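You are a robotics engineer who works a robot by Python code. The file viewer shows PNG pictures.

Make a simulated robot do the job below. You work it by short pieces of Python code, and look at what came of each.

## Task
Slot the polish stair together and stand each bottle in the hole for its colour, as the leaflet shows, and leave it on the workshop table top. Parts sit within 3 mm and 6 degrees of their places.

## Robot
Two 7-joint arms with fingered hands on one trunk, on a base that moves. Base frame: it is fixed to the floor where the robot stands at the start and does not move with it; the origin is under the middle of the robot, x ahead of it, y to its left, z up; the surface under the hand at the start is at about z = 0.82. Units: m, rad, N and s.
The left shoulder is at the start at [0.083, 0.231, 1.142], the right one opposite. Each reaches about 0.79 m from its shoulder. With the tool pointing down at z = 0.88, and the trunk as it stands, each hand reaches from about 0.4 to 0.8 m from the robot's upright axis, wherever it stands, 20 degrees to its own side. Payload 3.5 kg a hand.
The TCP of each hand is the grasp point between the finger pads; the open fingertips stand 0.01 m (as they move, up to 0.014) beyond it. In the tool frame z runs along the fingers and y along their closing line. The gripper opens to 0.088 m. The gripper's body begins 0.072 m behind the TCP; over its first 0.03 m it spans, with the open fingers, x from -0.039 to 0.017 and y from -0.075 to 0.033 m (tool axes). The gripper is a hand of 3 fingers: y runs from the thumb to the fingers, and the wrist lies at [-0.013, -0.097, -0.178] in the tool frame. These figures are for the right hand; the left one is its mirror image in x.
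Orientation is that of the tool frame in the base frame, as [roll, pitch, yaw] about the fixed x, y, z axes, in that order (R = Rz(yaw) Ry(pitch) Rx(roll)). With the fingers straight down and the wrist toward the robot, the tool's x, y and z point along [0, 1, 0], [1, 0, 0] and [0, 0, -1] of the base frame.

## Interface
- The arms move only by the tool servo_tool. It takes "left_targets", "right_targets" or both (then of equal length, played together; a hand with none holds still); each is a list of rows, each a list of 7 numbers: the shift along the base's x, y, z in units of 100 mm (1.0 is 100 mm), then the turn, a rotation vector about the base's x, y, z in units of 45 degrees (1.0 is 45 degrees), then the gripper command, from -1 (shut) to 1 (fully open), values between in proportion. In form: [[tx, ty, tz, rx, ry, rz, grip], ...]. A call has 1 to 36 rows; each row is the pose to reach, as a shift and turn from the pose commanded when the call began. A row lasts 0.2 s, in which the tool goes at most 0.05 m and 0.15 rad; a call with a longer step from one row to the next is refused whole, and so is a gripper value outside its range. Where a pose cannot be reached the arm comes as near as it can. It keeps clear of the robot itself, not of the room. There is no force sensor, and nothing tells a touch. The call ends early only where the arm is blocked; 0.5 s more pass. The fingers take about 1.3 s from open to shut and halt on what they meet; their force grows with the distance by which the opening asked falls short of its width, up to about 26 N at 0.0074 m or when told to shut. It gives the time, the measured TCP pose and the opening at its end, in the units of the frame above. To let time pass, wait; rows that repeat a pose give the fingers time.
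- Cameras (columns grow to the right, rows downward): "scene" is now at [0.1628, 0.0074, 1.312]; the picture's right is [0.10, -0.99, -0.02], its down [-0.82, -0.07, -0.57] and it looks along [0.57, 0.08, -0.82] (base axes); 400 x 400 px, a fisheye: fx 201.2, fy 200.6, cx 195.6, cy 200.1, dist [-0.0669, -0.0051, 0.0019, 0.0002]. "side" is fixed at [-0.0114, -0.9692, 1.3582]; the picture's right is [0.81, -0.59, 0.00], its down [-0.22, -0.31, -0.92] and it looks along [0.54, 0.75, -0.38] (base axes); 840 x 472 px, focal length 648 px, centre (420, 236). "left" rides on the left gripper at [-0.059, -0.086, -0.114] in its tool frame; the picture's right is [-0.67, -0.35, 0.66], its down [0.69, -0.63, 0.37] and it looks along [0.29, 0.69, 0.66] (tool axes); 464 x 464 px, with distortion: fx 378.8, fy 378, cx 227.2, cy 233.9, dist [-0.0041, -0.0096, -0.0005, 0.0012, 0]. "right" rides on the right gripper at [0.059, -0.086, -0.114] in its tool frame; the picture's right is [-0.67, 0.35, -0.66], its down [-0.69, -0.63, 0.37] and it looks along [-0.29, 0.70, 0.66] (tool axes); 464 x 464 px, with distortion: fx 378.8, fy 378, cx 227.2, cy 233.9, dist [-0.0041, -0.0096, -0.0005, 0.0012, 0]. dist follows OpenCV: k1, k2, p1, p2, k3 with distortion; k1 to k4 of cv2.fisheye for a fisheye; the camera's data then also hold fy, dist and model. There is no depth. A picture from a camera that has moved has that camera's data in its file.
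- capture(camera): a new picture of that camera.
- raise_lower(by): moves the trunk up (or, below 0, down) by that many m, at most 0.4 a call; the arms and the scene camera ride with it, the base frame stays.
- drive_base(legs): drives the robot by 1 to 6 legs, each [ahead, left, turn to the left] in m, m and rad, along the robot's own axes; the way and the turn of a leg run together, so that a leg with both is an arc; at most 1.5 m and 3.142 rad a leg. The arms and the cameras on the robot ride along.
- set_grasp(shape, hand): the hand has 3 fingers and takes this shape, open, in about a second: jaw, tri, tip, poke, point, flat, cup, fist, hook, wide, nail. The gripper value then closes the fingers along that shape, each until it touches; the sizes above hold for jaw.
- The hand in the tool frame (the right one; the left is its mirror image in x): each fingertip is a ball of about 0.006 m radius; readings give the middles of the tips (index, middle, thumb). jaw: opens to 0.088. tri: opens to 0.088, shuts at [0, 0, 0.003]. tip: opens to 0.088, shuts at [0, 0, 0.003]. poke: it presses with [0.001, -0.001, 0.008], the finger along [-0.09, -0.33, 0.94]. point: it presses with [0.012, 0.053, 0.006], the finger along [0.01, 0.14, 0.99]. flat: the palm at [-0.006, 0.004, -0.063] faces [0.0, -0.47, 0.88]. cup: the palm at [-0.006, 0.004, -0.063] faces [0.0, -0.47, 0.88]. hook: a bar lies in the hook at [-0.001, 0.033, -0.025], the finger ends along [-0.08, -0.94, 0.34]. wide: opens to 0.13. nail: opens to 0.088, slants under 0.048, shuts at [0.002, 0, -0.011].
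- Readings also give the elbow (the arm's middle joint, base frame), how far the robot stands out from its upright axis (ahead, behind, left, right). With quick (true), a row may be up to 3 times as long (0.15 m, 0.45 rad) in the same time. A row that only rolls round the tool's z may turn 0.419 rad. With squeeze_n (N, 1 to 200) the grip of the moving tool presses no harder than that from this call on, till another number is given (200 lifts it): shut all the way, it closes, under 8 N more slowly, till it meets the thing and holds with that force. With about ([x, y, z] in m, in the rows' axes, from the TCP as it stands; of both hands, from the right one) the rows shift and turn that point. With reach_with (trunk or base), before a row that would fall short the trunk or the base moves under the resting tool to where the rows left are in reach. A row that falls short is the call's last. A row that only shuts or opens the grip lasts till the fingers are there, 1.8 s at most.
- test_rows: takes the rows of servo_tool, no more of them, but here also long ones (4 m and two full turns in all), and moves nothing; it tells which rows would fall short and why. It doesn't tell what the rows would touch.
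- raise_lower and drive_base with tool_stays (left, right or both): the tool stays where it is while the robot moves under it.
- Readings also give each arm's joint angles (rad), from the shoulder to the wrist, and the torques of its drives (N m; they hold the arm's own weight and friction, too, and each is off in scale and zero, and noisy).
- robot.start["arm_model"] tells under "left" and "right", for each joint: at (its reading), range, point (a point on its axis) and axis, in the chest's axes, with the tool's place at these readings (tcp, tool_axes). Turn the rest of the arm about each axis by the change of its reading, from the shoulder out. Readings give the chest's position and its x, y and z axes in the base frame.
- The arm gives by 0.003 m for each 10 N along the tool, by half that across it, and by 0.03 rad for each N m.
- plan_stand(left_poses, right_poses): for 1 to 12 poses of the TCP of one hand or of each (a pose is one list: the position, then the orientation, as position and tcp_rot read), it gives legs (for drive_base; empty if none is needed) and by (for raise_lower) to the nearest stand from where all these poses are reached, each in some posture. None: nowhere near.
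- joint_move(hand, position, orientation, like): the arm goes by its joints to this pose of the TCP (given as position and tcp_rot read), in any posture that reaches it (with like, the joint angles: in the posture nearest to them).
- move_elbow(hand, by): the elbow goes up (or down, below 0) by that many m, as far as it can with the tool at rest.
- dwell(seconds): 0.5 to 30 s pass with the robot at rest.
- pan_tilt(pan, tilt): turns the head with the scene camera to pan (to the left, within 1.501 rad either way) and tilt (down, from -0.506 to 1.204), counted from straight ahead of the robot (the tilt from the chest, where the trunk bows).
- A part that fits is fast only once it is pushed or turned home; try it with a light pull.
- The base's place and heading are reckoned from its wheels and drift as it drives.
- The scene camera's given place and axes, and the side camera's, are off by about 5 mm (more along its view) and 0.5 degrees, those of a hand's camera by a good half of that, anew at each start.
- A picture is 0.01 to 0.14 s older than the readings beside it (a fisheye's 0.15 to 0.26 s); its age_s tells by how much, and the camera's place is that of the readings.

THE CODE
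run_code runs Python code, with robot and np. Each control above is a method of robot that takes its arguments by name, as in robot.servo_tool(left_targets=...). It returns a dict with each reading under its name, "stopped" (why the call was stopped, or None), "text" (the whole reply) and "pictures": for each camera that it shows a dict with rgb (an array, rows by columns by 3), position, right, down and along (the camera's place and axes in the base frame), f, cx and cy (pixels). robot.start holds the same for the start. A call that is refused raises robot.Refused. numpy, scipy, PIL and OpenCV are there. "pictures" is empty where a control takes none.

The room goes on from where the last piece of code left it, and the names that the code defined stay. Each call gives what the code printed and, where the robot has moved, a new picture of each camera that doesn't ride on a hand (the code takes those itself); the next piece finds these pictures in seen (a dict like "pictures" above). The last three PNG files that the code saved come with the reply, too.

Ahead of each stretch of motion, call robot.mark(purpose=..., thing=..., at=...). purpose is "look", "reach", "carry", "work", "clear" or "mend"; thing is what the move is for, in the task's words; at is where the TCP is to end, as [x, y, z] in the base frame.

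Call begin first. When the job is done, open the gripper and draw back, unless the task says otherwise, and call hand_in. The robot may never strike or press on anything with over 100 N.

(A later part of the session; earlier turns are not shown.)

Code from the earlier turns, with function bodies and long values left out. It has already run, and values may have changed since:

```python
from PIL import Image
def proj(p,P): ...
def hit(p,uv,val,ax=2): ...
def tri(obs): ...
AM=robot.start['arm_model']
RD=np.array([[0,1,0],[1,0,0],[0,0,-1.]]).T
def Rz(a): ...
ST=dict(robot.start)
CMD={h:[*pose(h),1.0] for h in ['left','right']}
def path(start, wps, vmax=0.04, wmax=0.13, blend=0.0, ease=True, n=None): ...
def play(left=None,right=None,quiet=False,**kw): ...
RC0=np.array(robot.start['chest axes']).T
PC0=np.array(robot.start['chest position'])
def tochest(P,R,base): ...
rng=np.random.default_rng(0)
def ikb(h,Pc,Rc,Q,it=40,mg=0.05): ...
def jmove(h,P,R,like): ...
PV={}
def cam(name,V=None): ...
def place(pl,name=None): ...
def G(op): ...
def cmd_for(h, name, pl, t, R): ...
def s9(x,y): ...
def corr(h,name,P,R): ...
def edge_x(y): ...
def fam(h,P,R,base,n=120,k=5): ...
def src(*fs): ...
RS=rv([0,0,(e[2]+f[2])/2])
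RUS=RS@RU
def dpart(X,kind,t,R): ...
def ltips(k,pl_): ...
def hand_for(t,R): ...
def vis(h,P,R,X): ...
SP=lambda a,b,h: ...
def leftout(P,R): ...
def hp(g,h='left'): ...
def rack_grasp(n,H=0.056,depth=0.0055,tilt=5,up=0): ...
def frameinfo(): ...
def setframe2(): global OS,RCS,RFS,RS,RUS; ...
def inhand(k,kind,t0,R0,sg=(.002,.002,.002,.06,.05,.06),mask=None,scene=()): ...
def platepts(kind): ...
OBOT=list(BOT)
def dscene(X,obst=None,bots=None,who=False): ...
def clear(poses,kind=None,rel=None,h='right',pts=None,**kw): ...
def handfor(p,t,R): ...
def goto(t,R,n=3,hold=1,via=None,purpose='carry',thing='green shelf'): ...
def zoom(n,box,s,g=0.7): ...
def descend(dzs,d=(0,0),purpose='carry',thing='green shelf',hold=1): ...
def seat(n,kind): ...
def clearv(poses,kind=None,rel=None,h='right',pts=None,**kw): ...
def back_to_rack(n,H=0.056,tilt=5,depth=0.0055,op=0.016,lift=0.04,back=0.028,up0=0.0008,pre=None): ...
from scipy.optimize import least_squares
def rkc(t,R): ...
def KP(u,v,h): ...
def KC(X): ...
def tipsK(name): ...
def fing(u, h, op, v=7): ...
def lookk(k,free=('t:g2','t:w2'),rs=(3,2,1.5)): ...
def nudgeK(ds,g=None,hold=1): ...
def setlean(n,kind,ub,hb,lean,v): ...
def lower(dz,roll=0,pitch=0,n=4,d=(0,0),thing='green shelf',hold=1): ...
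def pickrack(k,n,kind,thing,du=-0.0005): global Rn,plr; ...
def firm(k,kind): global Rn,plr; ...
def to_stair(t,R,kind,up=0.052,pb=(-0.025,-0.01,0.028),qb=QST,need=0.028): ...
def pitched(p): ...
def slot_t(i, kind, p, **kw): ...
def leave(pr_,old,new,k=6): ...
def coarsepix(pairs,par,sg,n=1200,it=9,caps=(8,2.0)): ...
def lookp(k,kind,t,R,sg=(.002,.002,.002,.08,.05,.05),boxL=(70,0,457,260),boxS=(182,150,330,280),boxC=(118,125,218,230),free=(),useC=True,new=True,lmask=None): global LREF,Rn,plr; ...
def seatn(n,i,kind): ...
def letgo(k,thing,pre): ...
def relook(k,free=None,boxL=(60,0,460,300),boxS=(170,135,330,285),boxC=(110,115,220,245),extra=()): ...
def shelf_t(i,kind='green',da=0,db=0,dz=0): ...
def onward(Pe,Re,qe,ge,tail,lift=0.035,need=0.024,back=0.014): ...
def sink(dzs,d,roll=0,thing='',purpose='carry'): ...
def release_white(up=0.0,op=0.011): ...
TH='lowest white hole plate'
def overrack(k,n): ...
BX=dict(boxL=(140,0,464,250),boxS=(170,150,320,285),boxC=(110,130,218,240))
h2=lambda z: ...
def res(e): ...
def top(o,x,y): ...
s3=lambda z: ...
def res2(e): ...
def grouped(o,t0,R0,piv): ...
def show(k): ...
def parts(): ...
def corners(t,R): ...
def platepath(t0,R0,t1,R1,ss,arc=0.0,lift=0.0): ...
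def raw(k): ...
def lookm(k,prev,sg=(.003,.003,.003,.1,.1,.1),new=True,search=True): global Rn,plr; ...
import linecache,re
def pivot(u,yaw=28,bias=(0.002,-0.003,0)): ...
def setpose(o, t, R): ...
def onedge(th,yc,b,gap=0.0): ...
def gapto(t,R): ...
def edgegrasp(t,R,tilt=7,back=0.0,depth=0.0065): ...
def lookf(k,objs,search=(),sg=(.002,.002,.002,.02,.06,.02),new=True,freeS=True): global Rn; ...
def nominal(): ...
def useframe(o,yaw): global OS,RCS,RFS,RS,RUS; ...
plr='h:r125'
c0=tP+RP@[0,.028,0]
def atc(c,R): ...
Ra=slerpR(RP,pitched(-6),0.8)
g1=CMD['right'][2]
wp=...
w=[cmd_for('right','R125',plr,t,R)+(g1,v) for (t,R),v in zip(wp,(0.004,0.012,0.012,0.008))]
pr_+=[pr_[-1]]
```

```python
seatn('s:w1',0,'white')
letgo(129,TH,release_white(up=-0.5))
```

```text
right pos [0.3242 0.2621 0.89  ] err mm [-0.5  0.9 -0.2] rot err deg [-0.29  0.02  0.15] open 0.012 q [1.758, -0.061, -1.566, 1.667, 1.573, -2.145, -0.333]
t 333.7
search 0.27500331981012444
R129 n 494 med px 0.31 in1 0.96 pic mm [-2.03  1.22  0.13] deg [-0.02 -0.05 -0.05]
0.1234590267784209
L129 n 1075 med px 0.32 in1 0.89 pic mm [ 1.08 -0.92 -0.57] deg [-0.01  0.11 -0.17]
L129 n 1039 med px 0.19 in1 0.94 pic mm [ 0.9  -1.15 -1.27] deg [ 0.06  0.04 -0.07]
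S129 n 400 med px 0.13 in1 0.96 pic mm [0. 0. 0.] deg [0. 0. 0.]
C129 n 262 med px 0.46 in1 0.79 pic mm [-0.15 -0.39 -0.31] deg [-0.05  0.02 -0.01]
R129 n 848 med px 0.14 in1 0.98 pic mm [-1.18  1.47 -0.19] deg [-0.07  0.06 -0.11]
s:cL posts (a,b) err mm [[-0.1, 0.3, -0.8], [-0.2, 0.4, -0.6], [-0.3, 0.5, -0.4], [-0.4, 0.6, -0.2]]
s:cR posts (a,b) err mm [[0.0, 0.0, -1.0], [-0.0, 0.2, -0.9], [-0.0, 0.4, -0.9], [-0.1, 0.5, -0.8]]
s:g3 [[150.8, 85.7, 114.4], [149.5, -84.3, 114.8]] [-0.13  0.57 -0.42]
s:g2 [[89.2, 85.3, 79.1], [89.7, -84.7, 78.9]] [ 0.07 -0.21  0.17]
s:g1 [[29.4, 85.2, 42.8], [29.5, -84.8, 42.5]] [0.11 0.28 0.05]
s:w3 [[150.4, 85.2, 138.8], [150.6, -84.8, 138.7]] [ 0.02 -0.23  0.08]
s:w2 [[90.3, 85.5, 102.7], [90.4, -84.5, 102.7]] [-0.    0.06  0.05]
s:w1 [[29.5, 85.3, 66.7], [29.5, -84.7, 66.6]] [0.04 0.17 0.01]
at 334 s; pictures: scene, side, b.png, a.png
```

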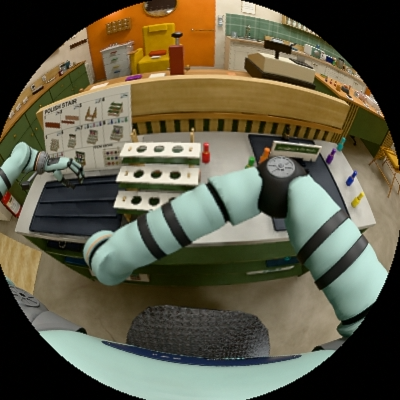

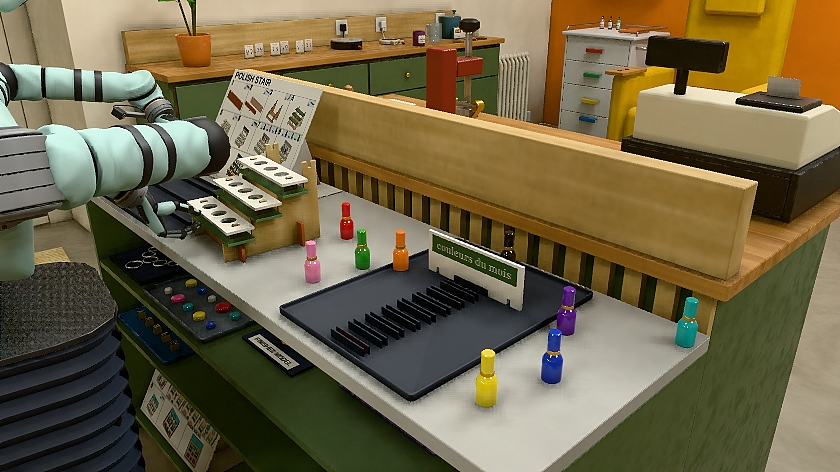

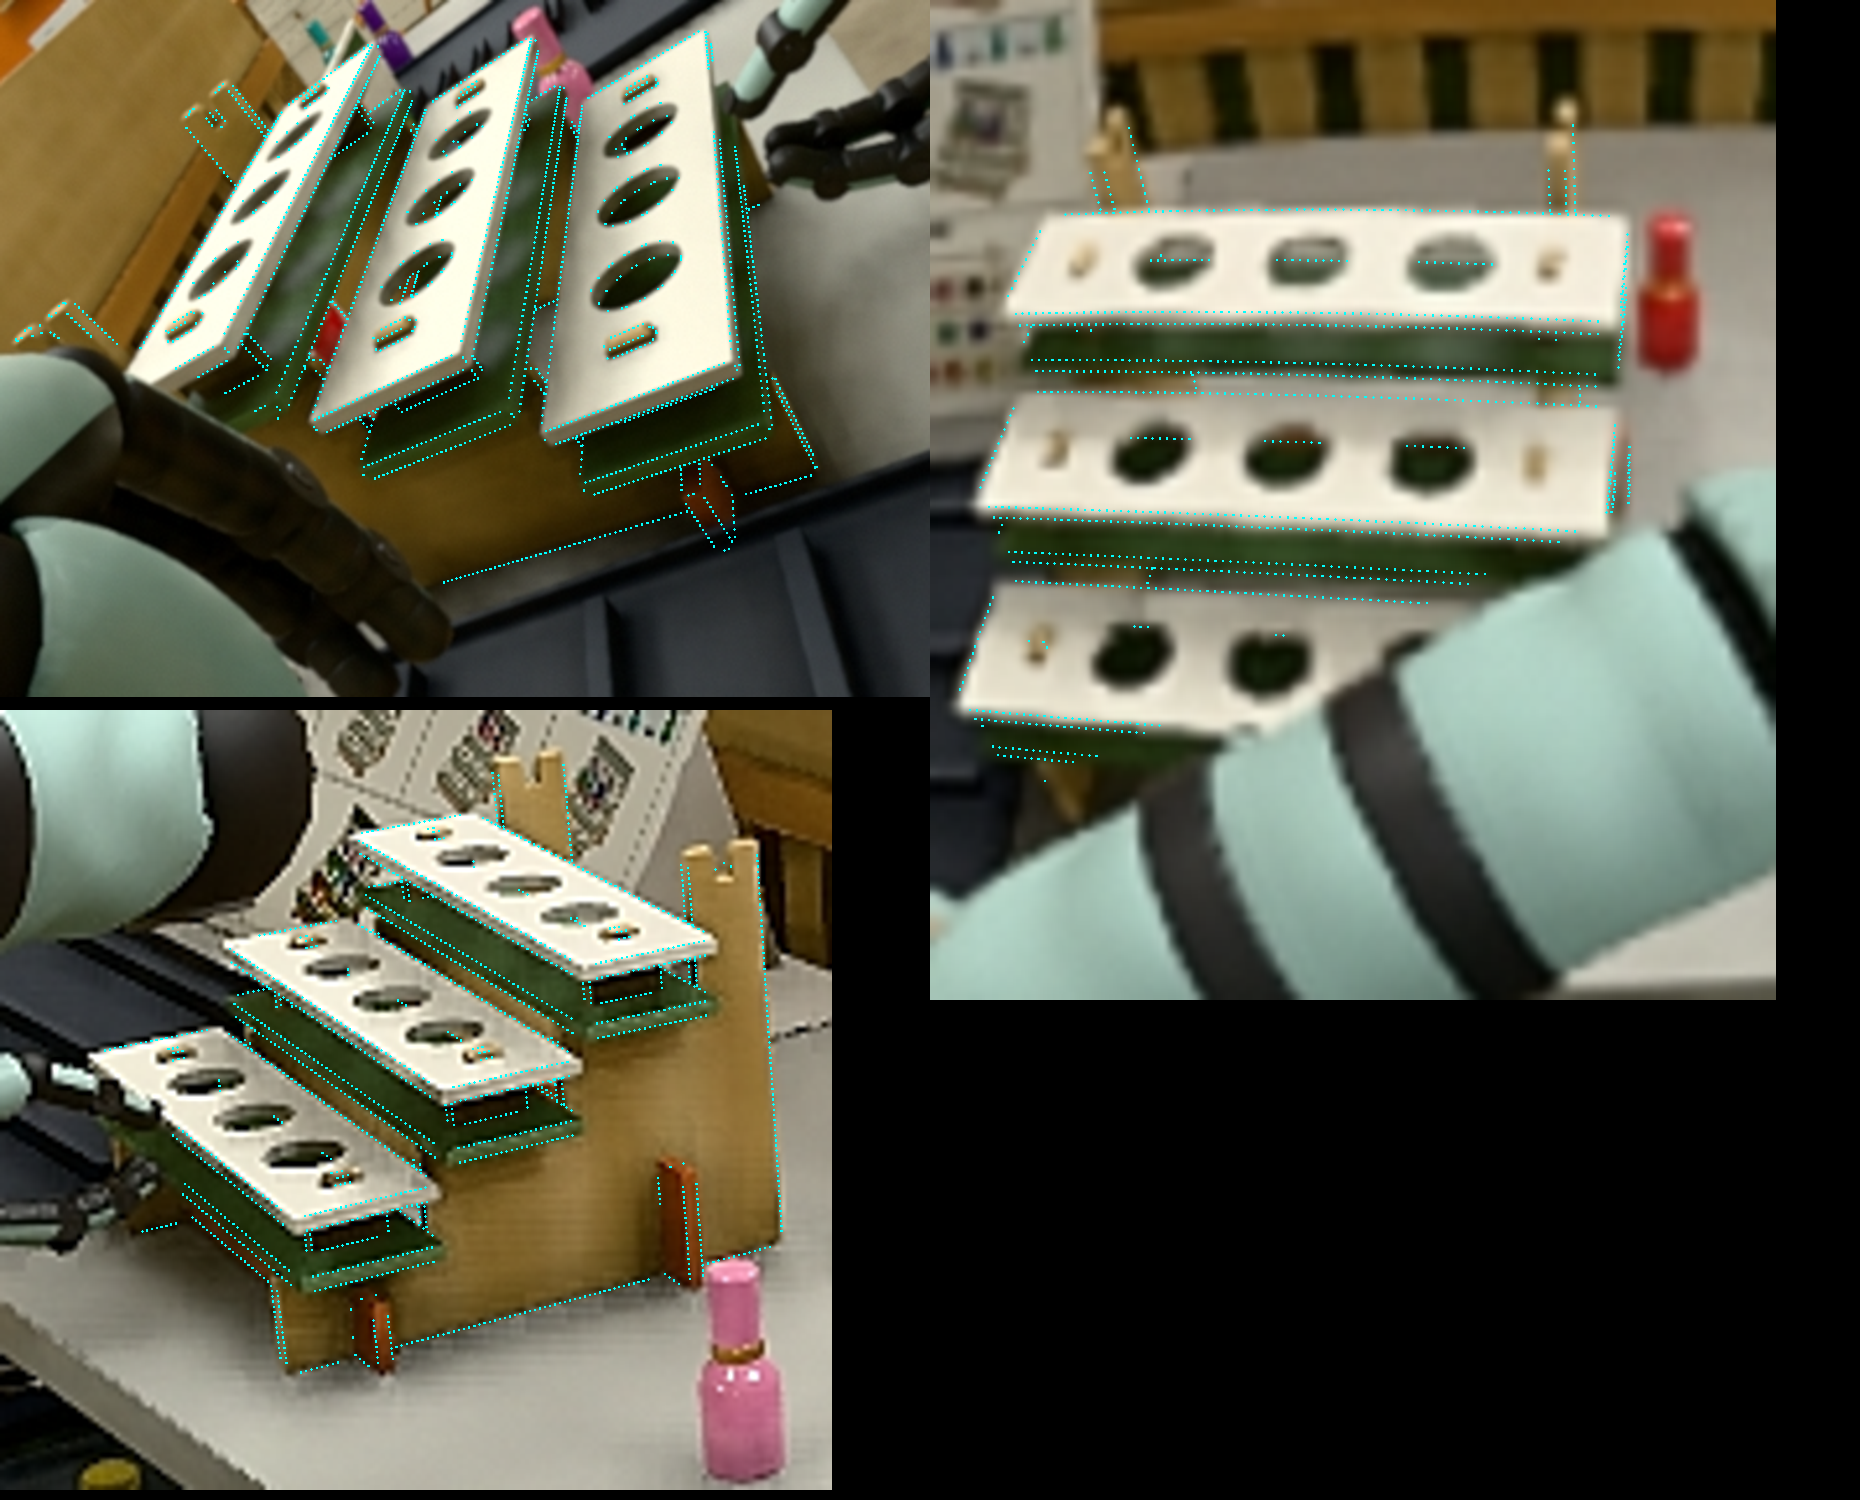

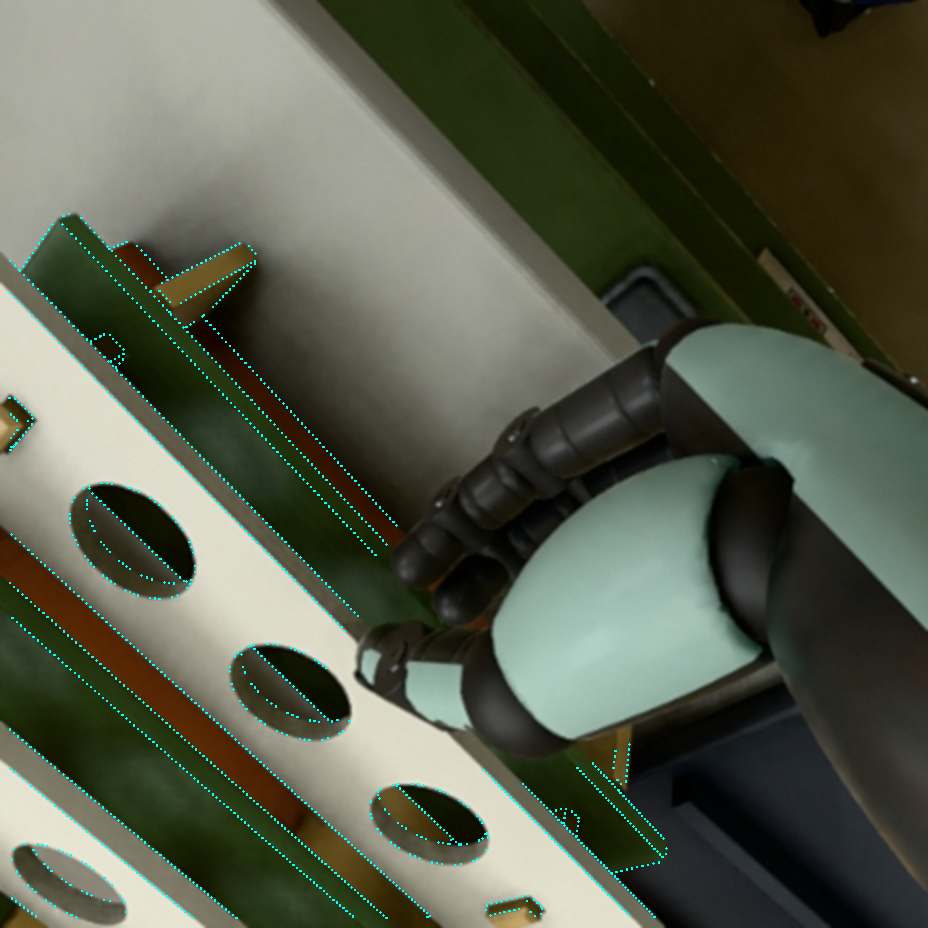

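```python
LREF='L129'
print(robot.start['stands out'],[ (y,round(float(edge_x(y)),3)) for y in(-.5,-.3,0,.3,.6)])
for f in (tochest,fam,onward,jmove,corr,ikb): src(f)
print(place('rk:sign')); print({b:place(b)[0].round(4).tolist() for b in OBOT})
im=Image.new('RGB',(1860,1860))
for i,n in enumerate(('R118','R120','R122','R121')): im.paste(zoom(n,(232,0,464,232),4,0.5),(930*(i%2),930*(i//2)))
im.save('a.png')
```

```text
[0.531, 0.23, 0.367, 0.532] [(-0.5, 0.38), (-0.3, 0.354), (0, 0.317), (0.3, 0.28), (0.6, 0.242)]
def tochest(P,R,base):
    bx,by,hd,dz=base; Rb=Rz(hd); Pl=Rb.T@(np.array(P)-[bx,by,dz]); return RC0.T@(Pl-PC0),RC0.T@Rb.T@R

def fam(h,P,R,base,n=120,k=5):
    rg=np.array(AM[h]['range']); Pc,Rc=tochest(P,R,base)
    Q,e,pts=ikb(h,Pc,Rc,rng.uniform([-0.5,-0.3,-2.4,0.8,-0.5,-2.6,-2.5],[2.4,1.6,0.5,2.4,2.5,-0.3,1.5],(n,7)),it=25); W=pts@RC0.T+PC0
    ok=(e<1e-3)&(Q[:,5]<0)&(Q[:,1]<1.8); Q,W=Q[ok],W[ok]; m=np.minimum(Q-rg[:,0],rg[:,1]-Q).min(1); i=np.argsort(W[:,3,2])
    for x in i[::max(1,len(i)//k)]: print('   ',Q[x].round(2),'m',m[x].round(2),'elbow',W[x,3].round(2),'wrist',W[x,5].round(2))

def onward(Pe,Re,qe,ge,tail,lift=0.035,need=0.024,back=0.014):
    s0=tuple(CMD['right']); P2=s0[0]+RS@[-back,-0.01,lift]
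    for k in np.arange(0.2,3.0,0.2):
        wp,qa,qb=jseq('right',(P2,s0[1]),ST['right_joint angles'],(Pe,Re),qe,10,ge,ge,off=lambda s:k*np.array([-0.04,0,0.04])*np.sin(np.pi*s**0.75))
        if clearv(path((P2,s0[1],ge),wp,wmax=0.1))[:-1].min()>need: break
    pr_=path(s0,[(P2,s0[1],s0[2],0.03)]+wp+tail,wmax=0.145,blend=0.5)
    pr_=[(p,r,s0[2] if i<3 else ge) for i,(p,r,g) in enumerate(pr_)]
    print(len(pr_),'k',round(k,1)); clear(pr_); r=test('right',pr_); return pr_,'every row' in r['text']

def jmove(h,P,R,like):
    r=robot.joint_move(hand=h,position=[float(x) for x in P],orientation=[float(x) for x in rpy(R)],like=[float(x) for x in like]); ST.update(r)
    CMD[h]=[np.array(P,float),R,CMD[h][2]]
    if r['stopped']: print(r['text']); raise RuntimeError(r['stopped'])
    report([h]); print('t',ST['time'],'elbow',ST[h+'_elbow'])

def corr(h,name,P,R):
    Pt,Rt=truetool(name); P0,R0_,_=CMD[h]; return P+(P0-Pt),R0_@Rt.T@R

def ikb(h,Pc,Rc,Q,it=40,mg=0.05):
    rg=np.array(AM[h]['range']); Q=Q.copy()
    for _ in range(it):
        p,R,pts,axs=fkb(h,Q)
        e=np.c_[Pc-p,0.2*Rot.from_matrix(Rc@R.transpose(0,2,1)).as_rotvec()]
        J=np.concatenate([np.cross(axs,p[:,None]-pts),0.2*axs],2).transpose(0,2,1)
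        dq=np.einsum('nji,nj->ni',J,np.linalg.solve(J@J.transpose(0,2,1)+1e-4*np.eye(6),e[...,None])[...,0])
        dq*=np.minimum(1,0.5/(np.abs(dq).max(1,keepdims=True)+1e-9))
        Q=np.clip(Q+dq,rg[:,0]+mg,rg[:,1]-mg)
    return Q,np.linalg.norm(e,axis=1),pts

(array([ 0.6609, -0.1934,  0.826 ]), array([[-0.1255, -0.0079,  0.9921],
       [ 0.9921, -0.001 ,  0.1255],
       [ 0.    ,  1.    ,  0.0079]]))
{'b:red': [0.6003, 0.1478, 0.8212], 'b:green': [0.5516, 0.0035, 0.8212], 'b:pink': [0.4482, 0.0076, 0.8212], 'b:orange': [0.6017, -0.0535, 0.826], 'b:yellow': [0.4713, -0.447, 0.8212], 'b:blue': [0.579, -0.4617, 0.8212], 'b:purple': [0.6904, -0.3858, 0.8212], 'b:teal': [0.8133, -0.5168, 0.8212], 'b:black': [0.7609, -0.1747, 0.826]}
at 334 s; pictures: a.png
```

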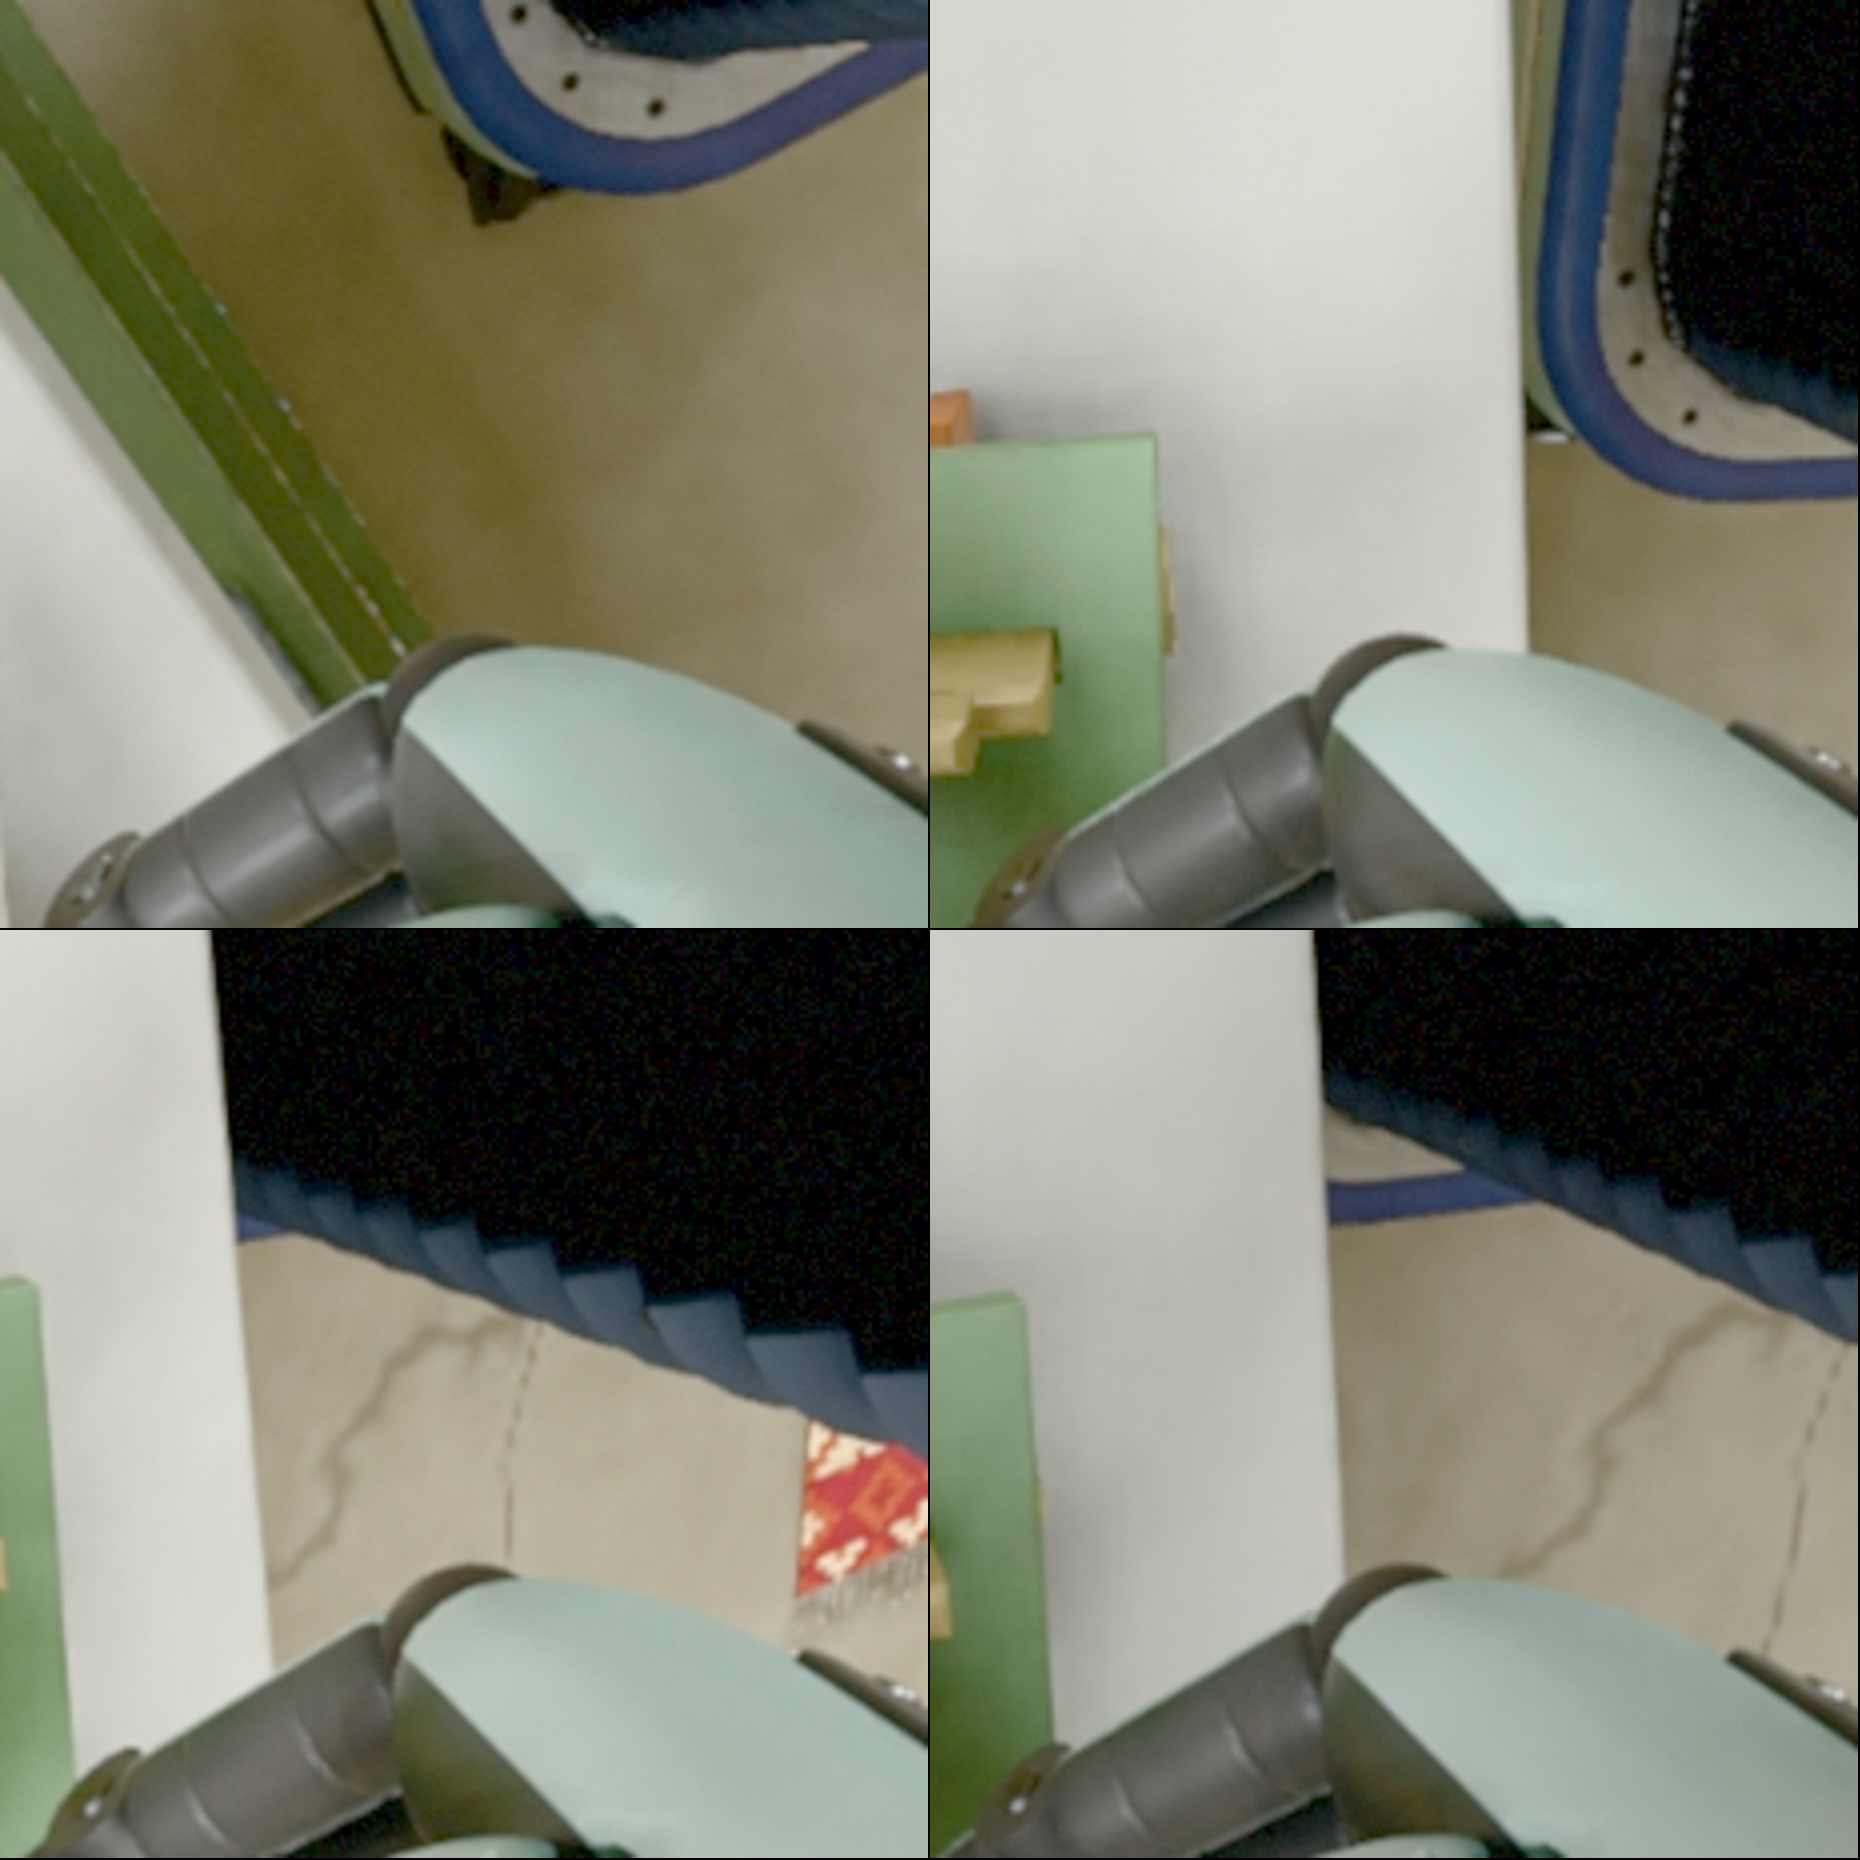

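```python
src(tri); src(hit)
c1,c2=cam('R118'),cam('R120')
u=lambda z,dx=0:(np.array(z)-[dx,0])/4+[232,0]-0.5
B0=np.array([-0.0715,0.1137,0])
for a,b in (((519,14),(1626,277)),((571,81),(1637,357)),((656,107),(1690,415))):
    s=least_squares(lambda X:np.r_[proj(c1,X)-u(a),proj(c2,X)-u(b,930)],[0.1,0.3,0.3]); print((s.x-B0).round(3),s.fun.round(1)); zd=s.x[2]
def onz(c,px,z):
    return least_squares(lambda X:proj(c,np.r_[X,z])-px,[0.1,0.3]).x-B0[:2]
print([onz(c1,u(p),zd).round(3).tolist() for p in((410,0),(440,80),(490,150),(560,185),(640,193),(720,178),(800,143),(925,72))])
print([onz(c2,u(p,930),zd).round(3).tolist() for p in((1562,5),(1545,200),(1537,320),(1560,410),(1620,470),(1720,500),(1855,497))])
print('wheel',[onz(c1,u(p),z).round(3).tolist() for p in((480,224),(515,218)) for z in(0.0,0.08)],'skirt',[onz(c1,u(p),z).round(3).tolist() for p in((368,0),(420,110)) for z in(0.1,0.2)])
print('cabinet foot',[(onz(c1,u(p),0.0)+B0[:2]).round(3).tolist() for p in((50,0),(220,305),(425,635))])
print(RC0,PC0,ST['chest position'],ST['trunk travel left (down, up)'])
```

```text
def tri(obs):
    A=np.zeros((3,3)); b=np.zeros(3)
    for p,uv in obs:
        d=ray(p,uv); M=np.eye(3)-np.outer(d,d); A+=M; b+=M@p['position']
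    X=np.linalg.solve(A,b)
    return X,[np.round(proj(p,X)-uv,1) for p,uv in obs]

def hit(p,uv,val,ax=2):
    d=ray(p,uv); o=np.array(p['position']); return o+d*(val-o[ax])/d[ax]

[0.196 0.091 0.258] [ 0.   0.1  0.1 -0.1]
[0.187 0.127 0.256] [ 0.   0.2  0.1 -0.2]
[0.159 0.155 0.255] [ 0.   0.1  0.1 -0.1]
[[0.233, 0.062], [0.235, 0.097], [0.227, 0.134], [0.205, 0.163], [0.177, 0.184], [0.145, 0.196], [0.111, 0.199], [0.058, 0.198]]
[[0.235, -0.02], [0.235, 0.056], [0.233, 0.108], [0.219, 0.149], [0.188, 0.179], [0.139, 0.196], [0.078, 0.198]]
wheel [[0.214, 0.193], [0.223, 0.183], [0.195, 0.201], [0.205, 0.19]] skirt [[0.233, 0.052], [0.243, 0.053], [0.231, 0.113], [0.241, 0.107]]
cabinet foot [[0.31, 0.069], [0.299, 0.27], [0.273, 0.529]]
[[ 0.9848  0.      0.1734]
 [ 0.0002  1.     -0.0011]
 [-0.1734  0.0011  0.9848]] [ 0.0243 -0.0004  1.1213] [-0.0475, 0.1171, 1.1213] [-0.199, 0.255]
at 334 s; pictures: none, as the robot has not moved
```

```python
BASE=(-0.0715,0.1137,0.0,0.0)
print('sign pick'); Pg,Rg=rack_grasp('sign',0.08,0.010,8); fam('right',Pg,Rg,BASE)
def sign_t(da=0,db=0,dz=0): return SP(0.195+da,db,0.1574-0.012+dz)
ts,Rs_=place('rk:sign'); ti,Ri=Rg.T@(ts-Pg),Rg.T@Rs_
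for dz in (0,0.03):
    Rh=RUS@Ri.T; Ph=sign_t(dz=dz)-Rh@ti; print('sign place',Ph.round(3)); fam('right',Ph,Rh,BASE)
HOLE={'purple':(2,0.05),'pink':(2,0),'black':(2,-0.05),'green':(1,0.05),'teal':(1,0),'blue':(1,-0.05),'red':(0,0.05),'orange':(0,0),'yellow':(0,-0.05)}
def hole(c,dz=0): i,b=HOLE[c]; return SP(0.03+0.06*i,b,0.046+0.036*i+dz)
def bestq(P,R,base,h='right',n=24):
    rg=np.array(AM[h]['range']); Pc,Rc=tochest(P,R,base)
    Q,e,pts=ikb(h,Pc,Rc,rng.uniform([0,-0.3,-1.8,0.5,0,-2.0,-1.5],[2.0,1.4,0.3,2.0,2.2,-0.5,1.5],(n,7)),it=25); W=pts@RC0.T+PC0
    ok=(e<1e-3)&(Q[:,5]<0)&(Q[:,1]<1.8)
    if not ok.any(): return None
    m=np.minimum(Q-rg[:,0],rg[:,1]-Q).min(1); i=np.argmax(np.where(ok,m,-9)); return Q[i],m[i],W[i,3]
def shoulder(base): return np.r_[base[:2],0]+Rz(base[2])@[0.083,-0.231,1.142]
for base in ((0.013,-0.121,30,0),(0.02,-0.10,24,0),(0.0,-0.14,35,0)):
    sh=shoulder(base); D=0.3146-(0.992*base[0]+0.124*base[1]); ph=np.radians(base[2]-7.1)
    print(base,'shoulder',sh.round(3),'gap',round(D-max(0.243*np.cos(ph),0.223*np.cos(ph)+0.195*np.sin(ph)),3))
    for c in HOLE:
        out=[]
        for P in (place('b:'+c)[0]+[0,0,0.068],hole(c,0.068+0.03)):
            d=P-sh; psi=np.degrees(np.arctan2(d[1],d[0])); r=bestq(P,Rz(psi)@RD,base)
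            out.append('psi %d d %.2f '%(psi,np.hypot(*d[:2]))+('none' if r is None else '%s m%.2f'%(r[0].round(2),r[1])))
        print('  ',c,' | '.join(out))
```

```text
sign pick
    [ 1.12  0.3   0.41  0.98  0.61 -1.42  0.08] m 0.7 elbow [ 0.34 -0.28  0.98] wrist [ 0.61 -0.33  1.06]
    [ 1.08  0.53 -0.04  0.98  0.92 -1.31  0.29] m 0.93 elbow [ 0.33 -0.33  0.99] wrist [ 0.61 -0.33  1.06]
    [ 1.1   0.67 -0.31  0.98  1.08 -1.2   0.38] m 0.95 elbow [ 0.33 -0.36  1.01] wrist [ 0.61 -0.33  1.06]
    [ 1.22  0.86 -0.79  0.99  1.32 -0.98  0.49] m 0.96 elbow [ 0.33 -0.39  1.05] wrist [ 0.61 -0.33  1.06]
    [ 1.37  0.94 -1.16  1.    1.49 -0.8   0.53] m 0.96 elbow [ 0.33 -0.4   1.09] wrist [ 0.61 -0.33  1.06]
sign place [0.537 0.27  1.037]
    [ 1.6  -0.34 -0.08  0.88  0.31 -1.88  1.28] m 0.06 elbow [ 0.32 -0.05  1.07] wrist [0.49 0.14 1.2 ]
    [ 1.63 -0.2  -0.39  0.89  0.65 -1.91  1.45] m 0.21 elbow [ 0.34 -0.07  1.08] wrist [0.49 0.14 1.2 ]
    [ 1.7  -0.09 -0.63  0.89  0.9  -1.88  1.57] m 0.31 elbow [ 0.35 -0.09  1.1 ] wrist [0.49 0.14 1.2 ]
    [ 1.74 -0.03 -0.77  0.89  1.03 -1.84  1.62] m 0.37 elbow [ 0.36 -0.1   1.12] wrist [0.49 0.14 1.2 ]
    [ 1.83  0.04 -0.99  0.9   1.22 -1.75  1.68] m 0.45 elbow [ 0.36 -0.11  1.14] wrist [0.49 0.14 1.2 ]
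    [ 2.49 -0.06 -2.44  0.89  2.5  -0.87  1.44] m 0.13 elbow [ 0.29 -0.05  1.27] wrist [0.49 0.14 1.2 ]
sign place [0.537 0.27  1.067]
    [ 1.68 -0.35  0.01  0.85  0.29 -1.91  1.26] m 0.05 elbow [ 0.32 -0.04  1.09] wrist [0.49 0.14 1.23]
    [ 1.69 -0.25 -0.21  0.85  0.54 -1.94  1.38] m 0.15 elbow [ 0.33 -0.06  1.1 ] wrist [0.49 0.14 1.23]
    [ 1.75 -0.11 -0.53  0.85  0.87 -1.92  1.53] m 0.29 elbow [ 0.35 -0.08  1.12] wrist [0.49 0.14 1.23]
    [ 1.83 -0.01 -0.79  0.86  1.12 -1.85  1.62] m 0.39 elbow [ 0.36 -0.1   1.14] wrist [0.49 0.14 1.23]
    [ 1.96  0.09 -1.13  0.86  1.4  -1.7   1.68] m 0.49 elbow [ 0.36 -0.11  1.18] wrist [0.49 0.14 1.23]
    [ 2.4   0.07 -2.09  0.86  2.18 -1.1   1.56] m 0.47 elbow [ 0.31 -0.08  1.27] wrist [0.49 0.14 1.23]
(0.013, -0.121, 30, 0) shoulder [ 0.2   -0.28   1.142] gap 0.035
   purple psi -12 d 0.50 [ 0.02  1.58 -0.01  1.76  1.31 -1.26  1.49] m0.75 | psi 64 d 0.67 [ 1.93  0.15 -1.2   0.67  1.75 -1.28  0.72] m0.55
   pink psi 49 d 0.38 [ 0.51 -0.05 -0.15  2.27  1.03 -2.52  0.99] m0.24 | psi 61 d 0.62 [ 2.03  0.43 -1.55  1.11  1.89 -1.11  0.93] m0.83
   black psi 10 d 0.57 [ 0.78  0.72  0.05  1.43  0.99 -1.78  0.94] m1.08 | psi 59 d 0.58 [ 1.9   0.6  -1.35  1.39  1.72 -1.3   1.15] m1.00
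   green psi 38 d 0.45 [ 0.68  0.28 -0.13  1.99  1.05 -2.22  1.08] m0.52 | psi 68 d 0.64 [ 1.91  0.22 -1.34  0.98  1.71 -1.19  0.9 ] m0.62
   teal psi -21 d 0.66 [ 1.09  1.55 -1.35  0.83  1.84 -0.82  0.79] m0.79 | psi 66 d 0.59 [ 2.01  0.43 -1.56  1.32  1.74 -1.06  1.09] m0.83
   blue psi -25 d 0.42 [-0.53  1.19  0.66  2.11  1.26 -1.65  1.65] m0.40 | psi 64 d 0.55 [ 1.69  0.52 -1.13  1.58  1.54 -1.49  1.27] m0.92
   red psi 46 d 0.59 [ 1.59  0.7  -1.42  1.36  1.38 -1.08  1.19] m1.11 | psi 73 d 0.62 [ 1.85  0.19 -1.34  1.16  1.58 -1.18  1.02] m0.59
   orange psi 29 d 0.46 [ 0.67  0.49 -0.09  1.96  1.12 -2.15  1.17] m0.56 | psi 72 d 0.57 [ 1.9   0.38 -1.46  1.46  1.56 -1.13  1.21] m0.78
   yellow psi -31 d 0.32 none | psi 70 d 0.52 [ 1.62  0.46 -1.15  1.71  1.45 -1.51  1.34] m0.80
(0.02, -0.1, 24, 0) shoulder [ 0.19  -0.277  1.142] gap 0.037
   purple psi -12 d 0.51 [ 0.29  1.26  0.02  1.72  1.25 -1.56  1.34] m0.79 | psi 63 d 0.67 [ 2.06  0.08 -1.48  0.63  2.03 -1.14  0.65] m0.48
   pink psi 47 d 0.38 [ 0.54  0.02 -0.26  2.25  1.09 -2.49  1.08] m0.26 | psi 60 d 0.62 [ 2.    0.33 -1.43  1.08  1.83 -1.18  0.94] m0.73
   black psi 10 d 0.58 [ 0.9   0.86 -0.31  1.38  1.12 -1.6   1.03] m1.13 | psi 58 d 0.58 [ 1.98  0.52 -1.42  1.37  1.76 -1.22  1.12] m0.92
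   green psi 37 d 0.46 [ 0.71  0.18 -0.16  1.96  1.   -2.22  1.01] m0.55 | psi 67 d 0.64 [ 2.1   0.14 -1.63  0.97  1.97 -0.97  0.83] m0.55
   teal psi -21 d 0.67 [ 1.22  1.39 -1.38  0.69  1.86 -0.86  0.7 ] m0.66 | psi 65 d 0.60 [ 1.86  0.31 -1.28  1.31  1.61 -1.29  1.1 ] m0.72
   blue psi -25 d 0.43 [-0.66  1.52  0.57  2.05  1.25 -1.33  1.72] m0.47 | psi 63 d 0.55 [ 2.07  0.51 -1.61  1.57  1.68 -1.02  1.24] m0.89
   red psi 46 d 0.59 [ 1.64  0.61 -1.46  1.32  1.4  -1.05  1.17] m1.01 | psi 72 d 0.62 [ 2.06  0.13 -1.61  1.15  1.77 -0.93  0.98] m0.53
   orange psi 28 d 0.47 [ 0.71  0.2   0.02  1.92  0.96 -2.23  0.96] m0.59 | psi 71 d 0.57 [ 1.83  0.28 -1.34  1.46  1.52 -1.24  1.21] m0.68
   yellow psi -31 d 0.33 [-0.63  1.06  0.69  2.46  1.27 -1.86  1.88] m0.06 | psi 69 d 0.53 [ 1.84  0.44 -1.38  1.71  1.49 -1.25  1.36] m0.81
(0.0, -0.14, 35, 0) shoulder [ 0.2   -0.282  1.142] gap 0.044
   purple psi -12 d 0.50 [-0.08  1.32  0.31  1.77  1.27 -1.52  1.41] m0.75 | psi 64 d 0.67 [ 1.95  0.24 -1.36  0.64  1.88 -1.22  0.69] m0.61
   pink psi 49 d 0.38 [ 0.51 -0.15 -0.01  2.26  0.92 -2.51  0.85] m0.25 | psi 62 d 0.62 [ 1.84  0.47 -1.23  1.09  1.69 -1.35  0.98] m0.87
   black psi 10 d 0.57 [ 0.72  0.88 -0.01  1.43  1.07 -1.71  1.01] m1.08 | psi 59 d 0.58 [ 1.9   0.68 -1.39  1.38  1.73 -1.28  1.14] m1.07
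   green psi 39 d 0.45 [ 0.66  0.19  0.02  1.99  0.97 -2.27  0.98] m0.53 | psi 68 d 0.64 [ 1.99  0.3  -1.56  0.97  1.87 -1.05  0.86] m0.71
   teal psi -20 d 0.66 [ 1.13  1.62 -1.54  0.84  1.97 -0.74  0.76] m0.80 | psi 67 d 0.60 [ 1.87  0.49 -1.39  1.31  1.66 -1.21  1.1 ] m0.90
   blue psi -25 d 0.42 [-0.61  1.13  0.74  2.12  1.26 -1.66  1.66] m0.39 | psi 64 d 0.55 [ 1.59  0.55 -1.01  1.57  1.51 -1.6   1.26] m0.95
   red psi 47 d 0.59 [ 1.38  0.72 -1.09  1.35  1.29 -1.28  1.13] m1.12 | psi 74 d 0.62 [ 1.83  0.27 -1.36  1.15  1.59 -1.16  1.01] m0.67
   orange psi 29 d 0.46 [ 0.64  0.44  0.04  1.95  1.08 -2.2   1.11] m0.56 | psi 72 d 0.57 [ 2.01  0.46 -1.66  1.45  1.64 -0.95  1.2 ] m0.86
   yellow psi -31 d 0.32 none | psi 70 d 0.53 [ 1.45  0.44 -0.94  1.69  1.41 -1.7   1.31] m0.82
at 334 s; pictures: none, as the robot has not moved
```

```python
print([k for k in PV if 'sign' in k or k in('geo','dims')]); print([k for k in PV if not k.startswith(('pic:','h:','s:','rk:','b:','ho','t:','f:'))])
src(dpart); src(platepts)
TH='sign'
Pg,Rg=rack_grasp('sign',0.08,0.0095,7); g=G(0.016)
pr_,ok=onward(Pg+[-0.012,0.01,0.06],Rg,[1.12,0.7,-0.4,1.0,1.1,-1.2,0.4],g,[(Pg+[-0.002,0,0.028],Rg,g,0.02)],back=0.010,lift=0.04)
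im=Image.new('RGB',(1860,930)); im.paste(zoom('S129',(420,215,540,320),7.7,0.8),(0,0)); im.paste(zoom('R114',(0,0,464,464),2,0.7),(930,0)); im.save('a.png')
```

```text
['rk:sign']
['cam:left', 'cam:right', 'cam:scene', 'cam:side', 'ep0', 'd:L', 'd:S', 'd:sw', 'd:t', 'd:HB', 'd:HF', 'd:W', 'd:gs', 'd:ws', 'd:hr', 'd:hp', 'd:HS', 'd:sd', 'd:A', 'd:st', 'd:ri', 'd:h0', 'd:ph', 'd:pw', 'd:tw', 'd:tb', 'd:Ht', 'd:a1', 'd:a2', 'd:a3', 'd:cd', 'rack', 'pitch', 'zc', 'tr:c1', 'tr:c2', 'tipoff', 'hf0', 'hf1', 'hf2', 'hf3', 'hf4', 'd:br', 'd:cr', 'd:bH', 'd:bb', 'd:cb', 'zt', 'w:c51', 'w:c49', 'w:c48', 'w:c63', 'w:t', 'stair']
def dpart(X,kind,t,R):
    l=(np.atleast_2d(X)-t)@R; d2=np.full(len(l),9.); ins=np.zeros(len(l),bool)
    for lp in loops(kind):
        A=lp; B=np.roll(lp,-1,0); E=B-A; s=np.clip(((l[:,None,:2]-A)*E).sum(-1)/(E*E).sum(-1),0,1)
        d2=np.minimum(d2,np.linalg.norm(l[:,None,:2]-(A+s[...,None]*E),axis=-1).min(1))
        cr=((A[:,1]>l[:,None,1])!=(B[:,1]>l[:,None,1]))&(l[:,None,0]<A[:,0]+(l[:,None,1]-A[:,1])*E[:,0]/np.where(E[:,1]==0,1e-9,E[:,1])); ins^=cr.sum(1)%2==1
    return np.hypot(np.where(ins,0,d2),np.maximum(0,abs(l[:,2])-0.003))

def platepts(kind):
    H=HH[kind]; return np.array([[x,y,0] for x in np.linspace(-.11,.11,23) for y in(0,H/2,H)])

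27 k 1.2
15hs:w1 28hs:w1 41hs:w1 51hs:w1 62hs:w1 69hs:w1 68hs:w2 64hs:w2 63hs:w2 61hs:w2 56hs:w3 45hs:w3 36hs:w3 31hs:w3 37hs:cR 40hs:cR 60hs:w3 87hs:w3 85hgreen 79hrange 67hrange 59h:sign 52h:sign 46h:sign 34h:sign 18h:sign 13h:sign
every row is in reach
at 334 s; pictures: scene, side, a.png
```

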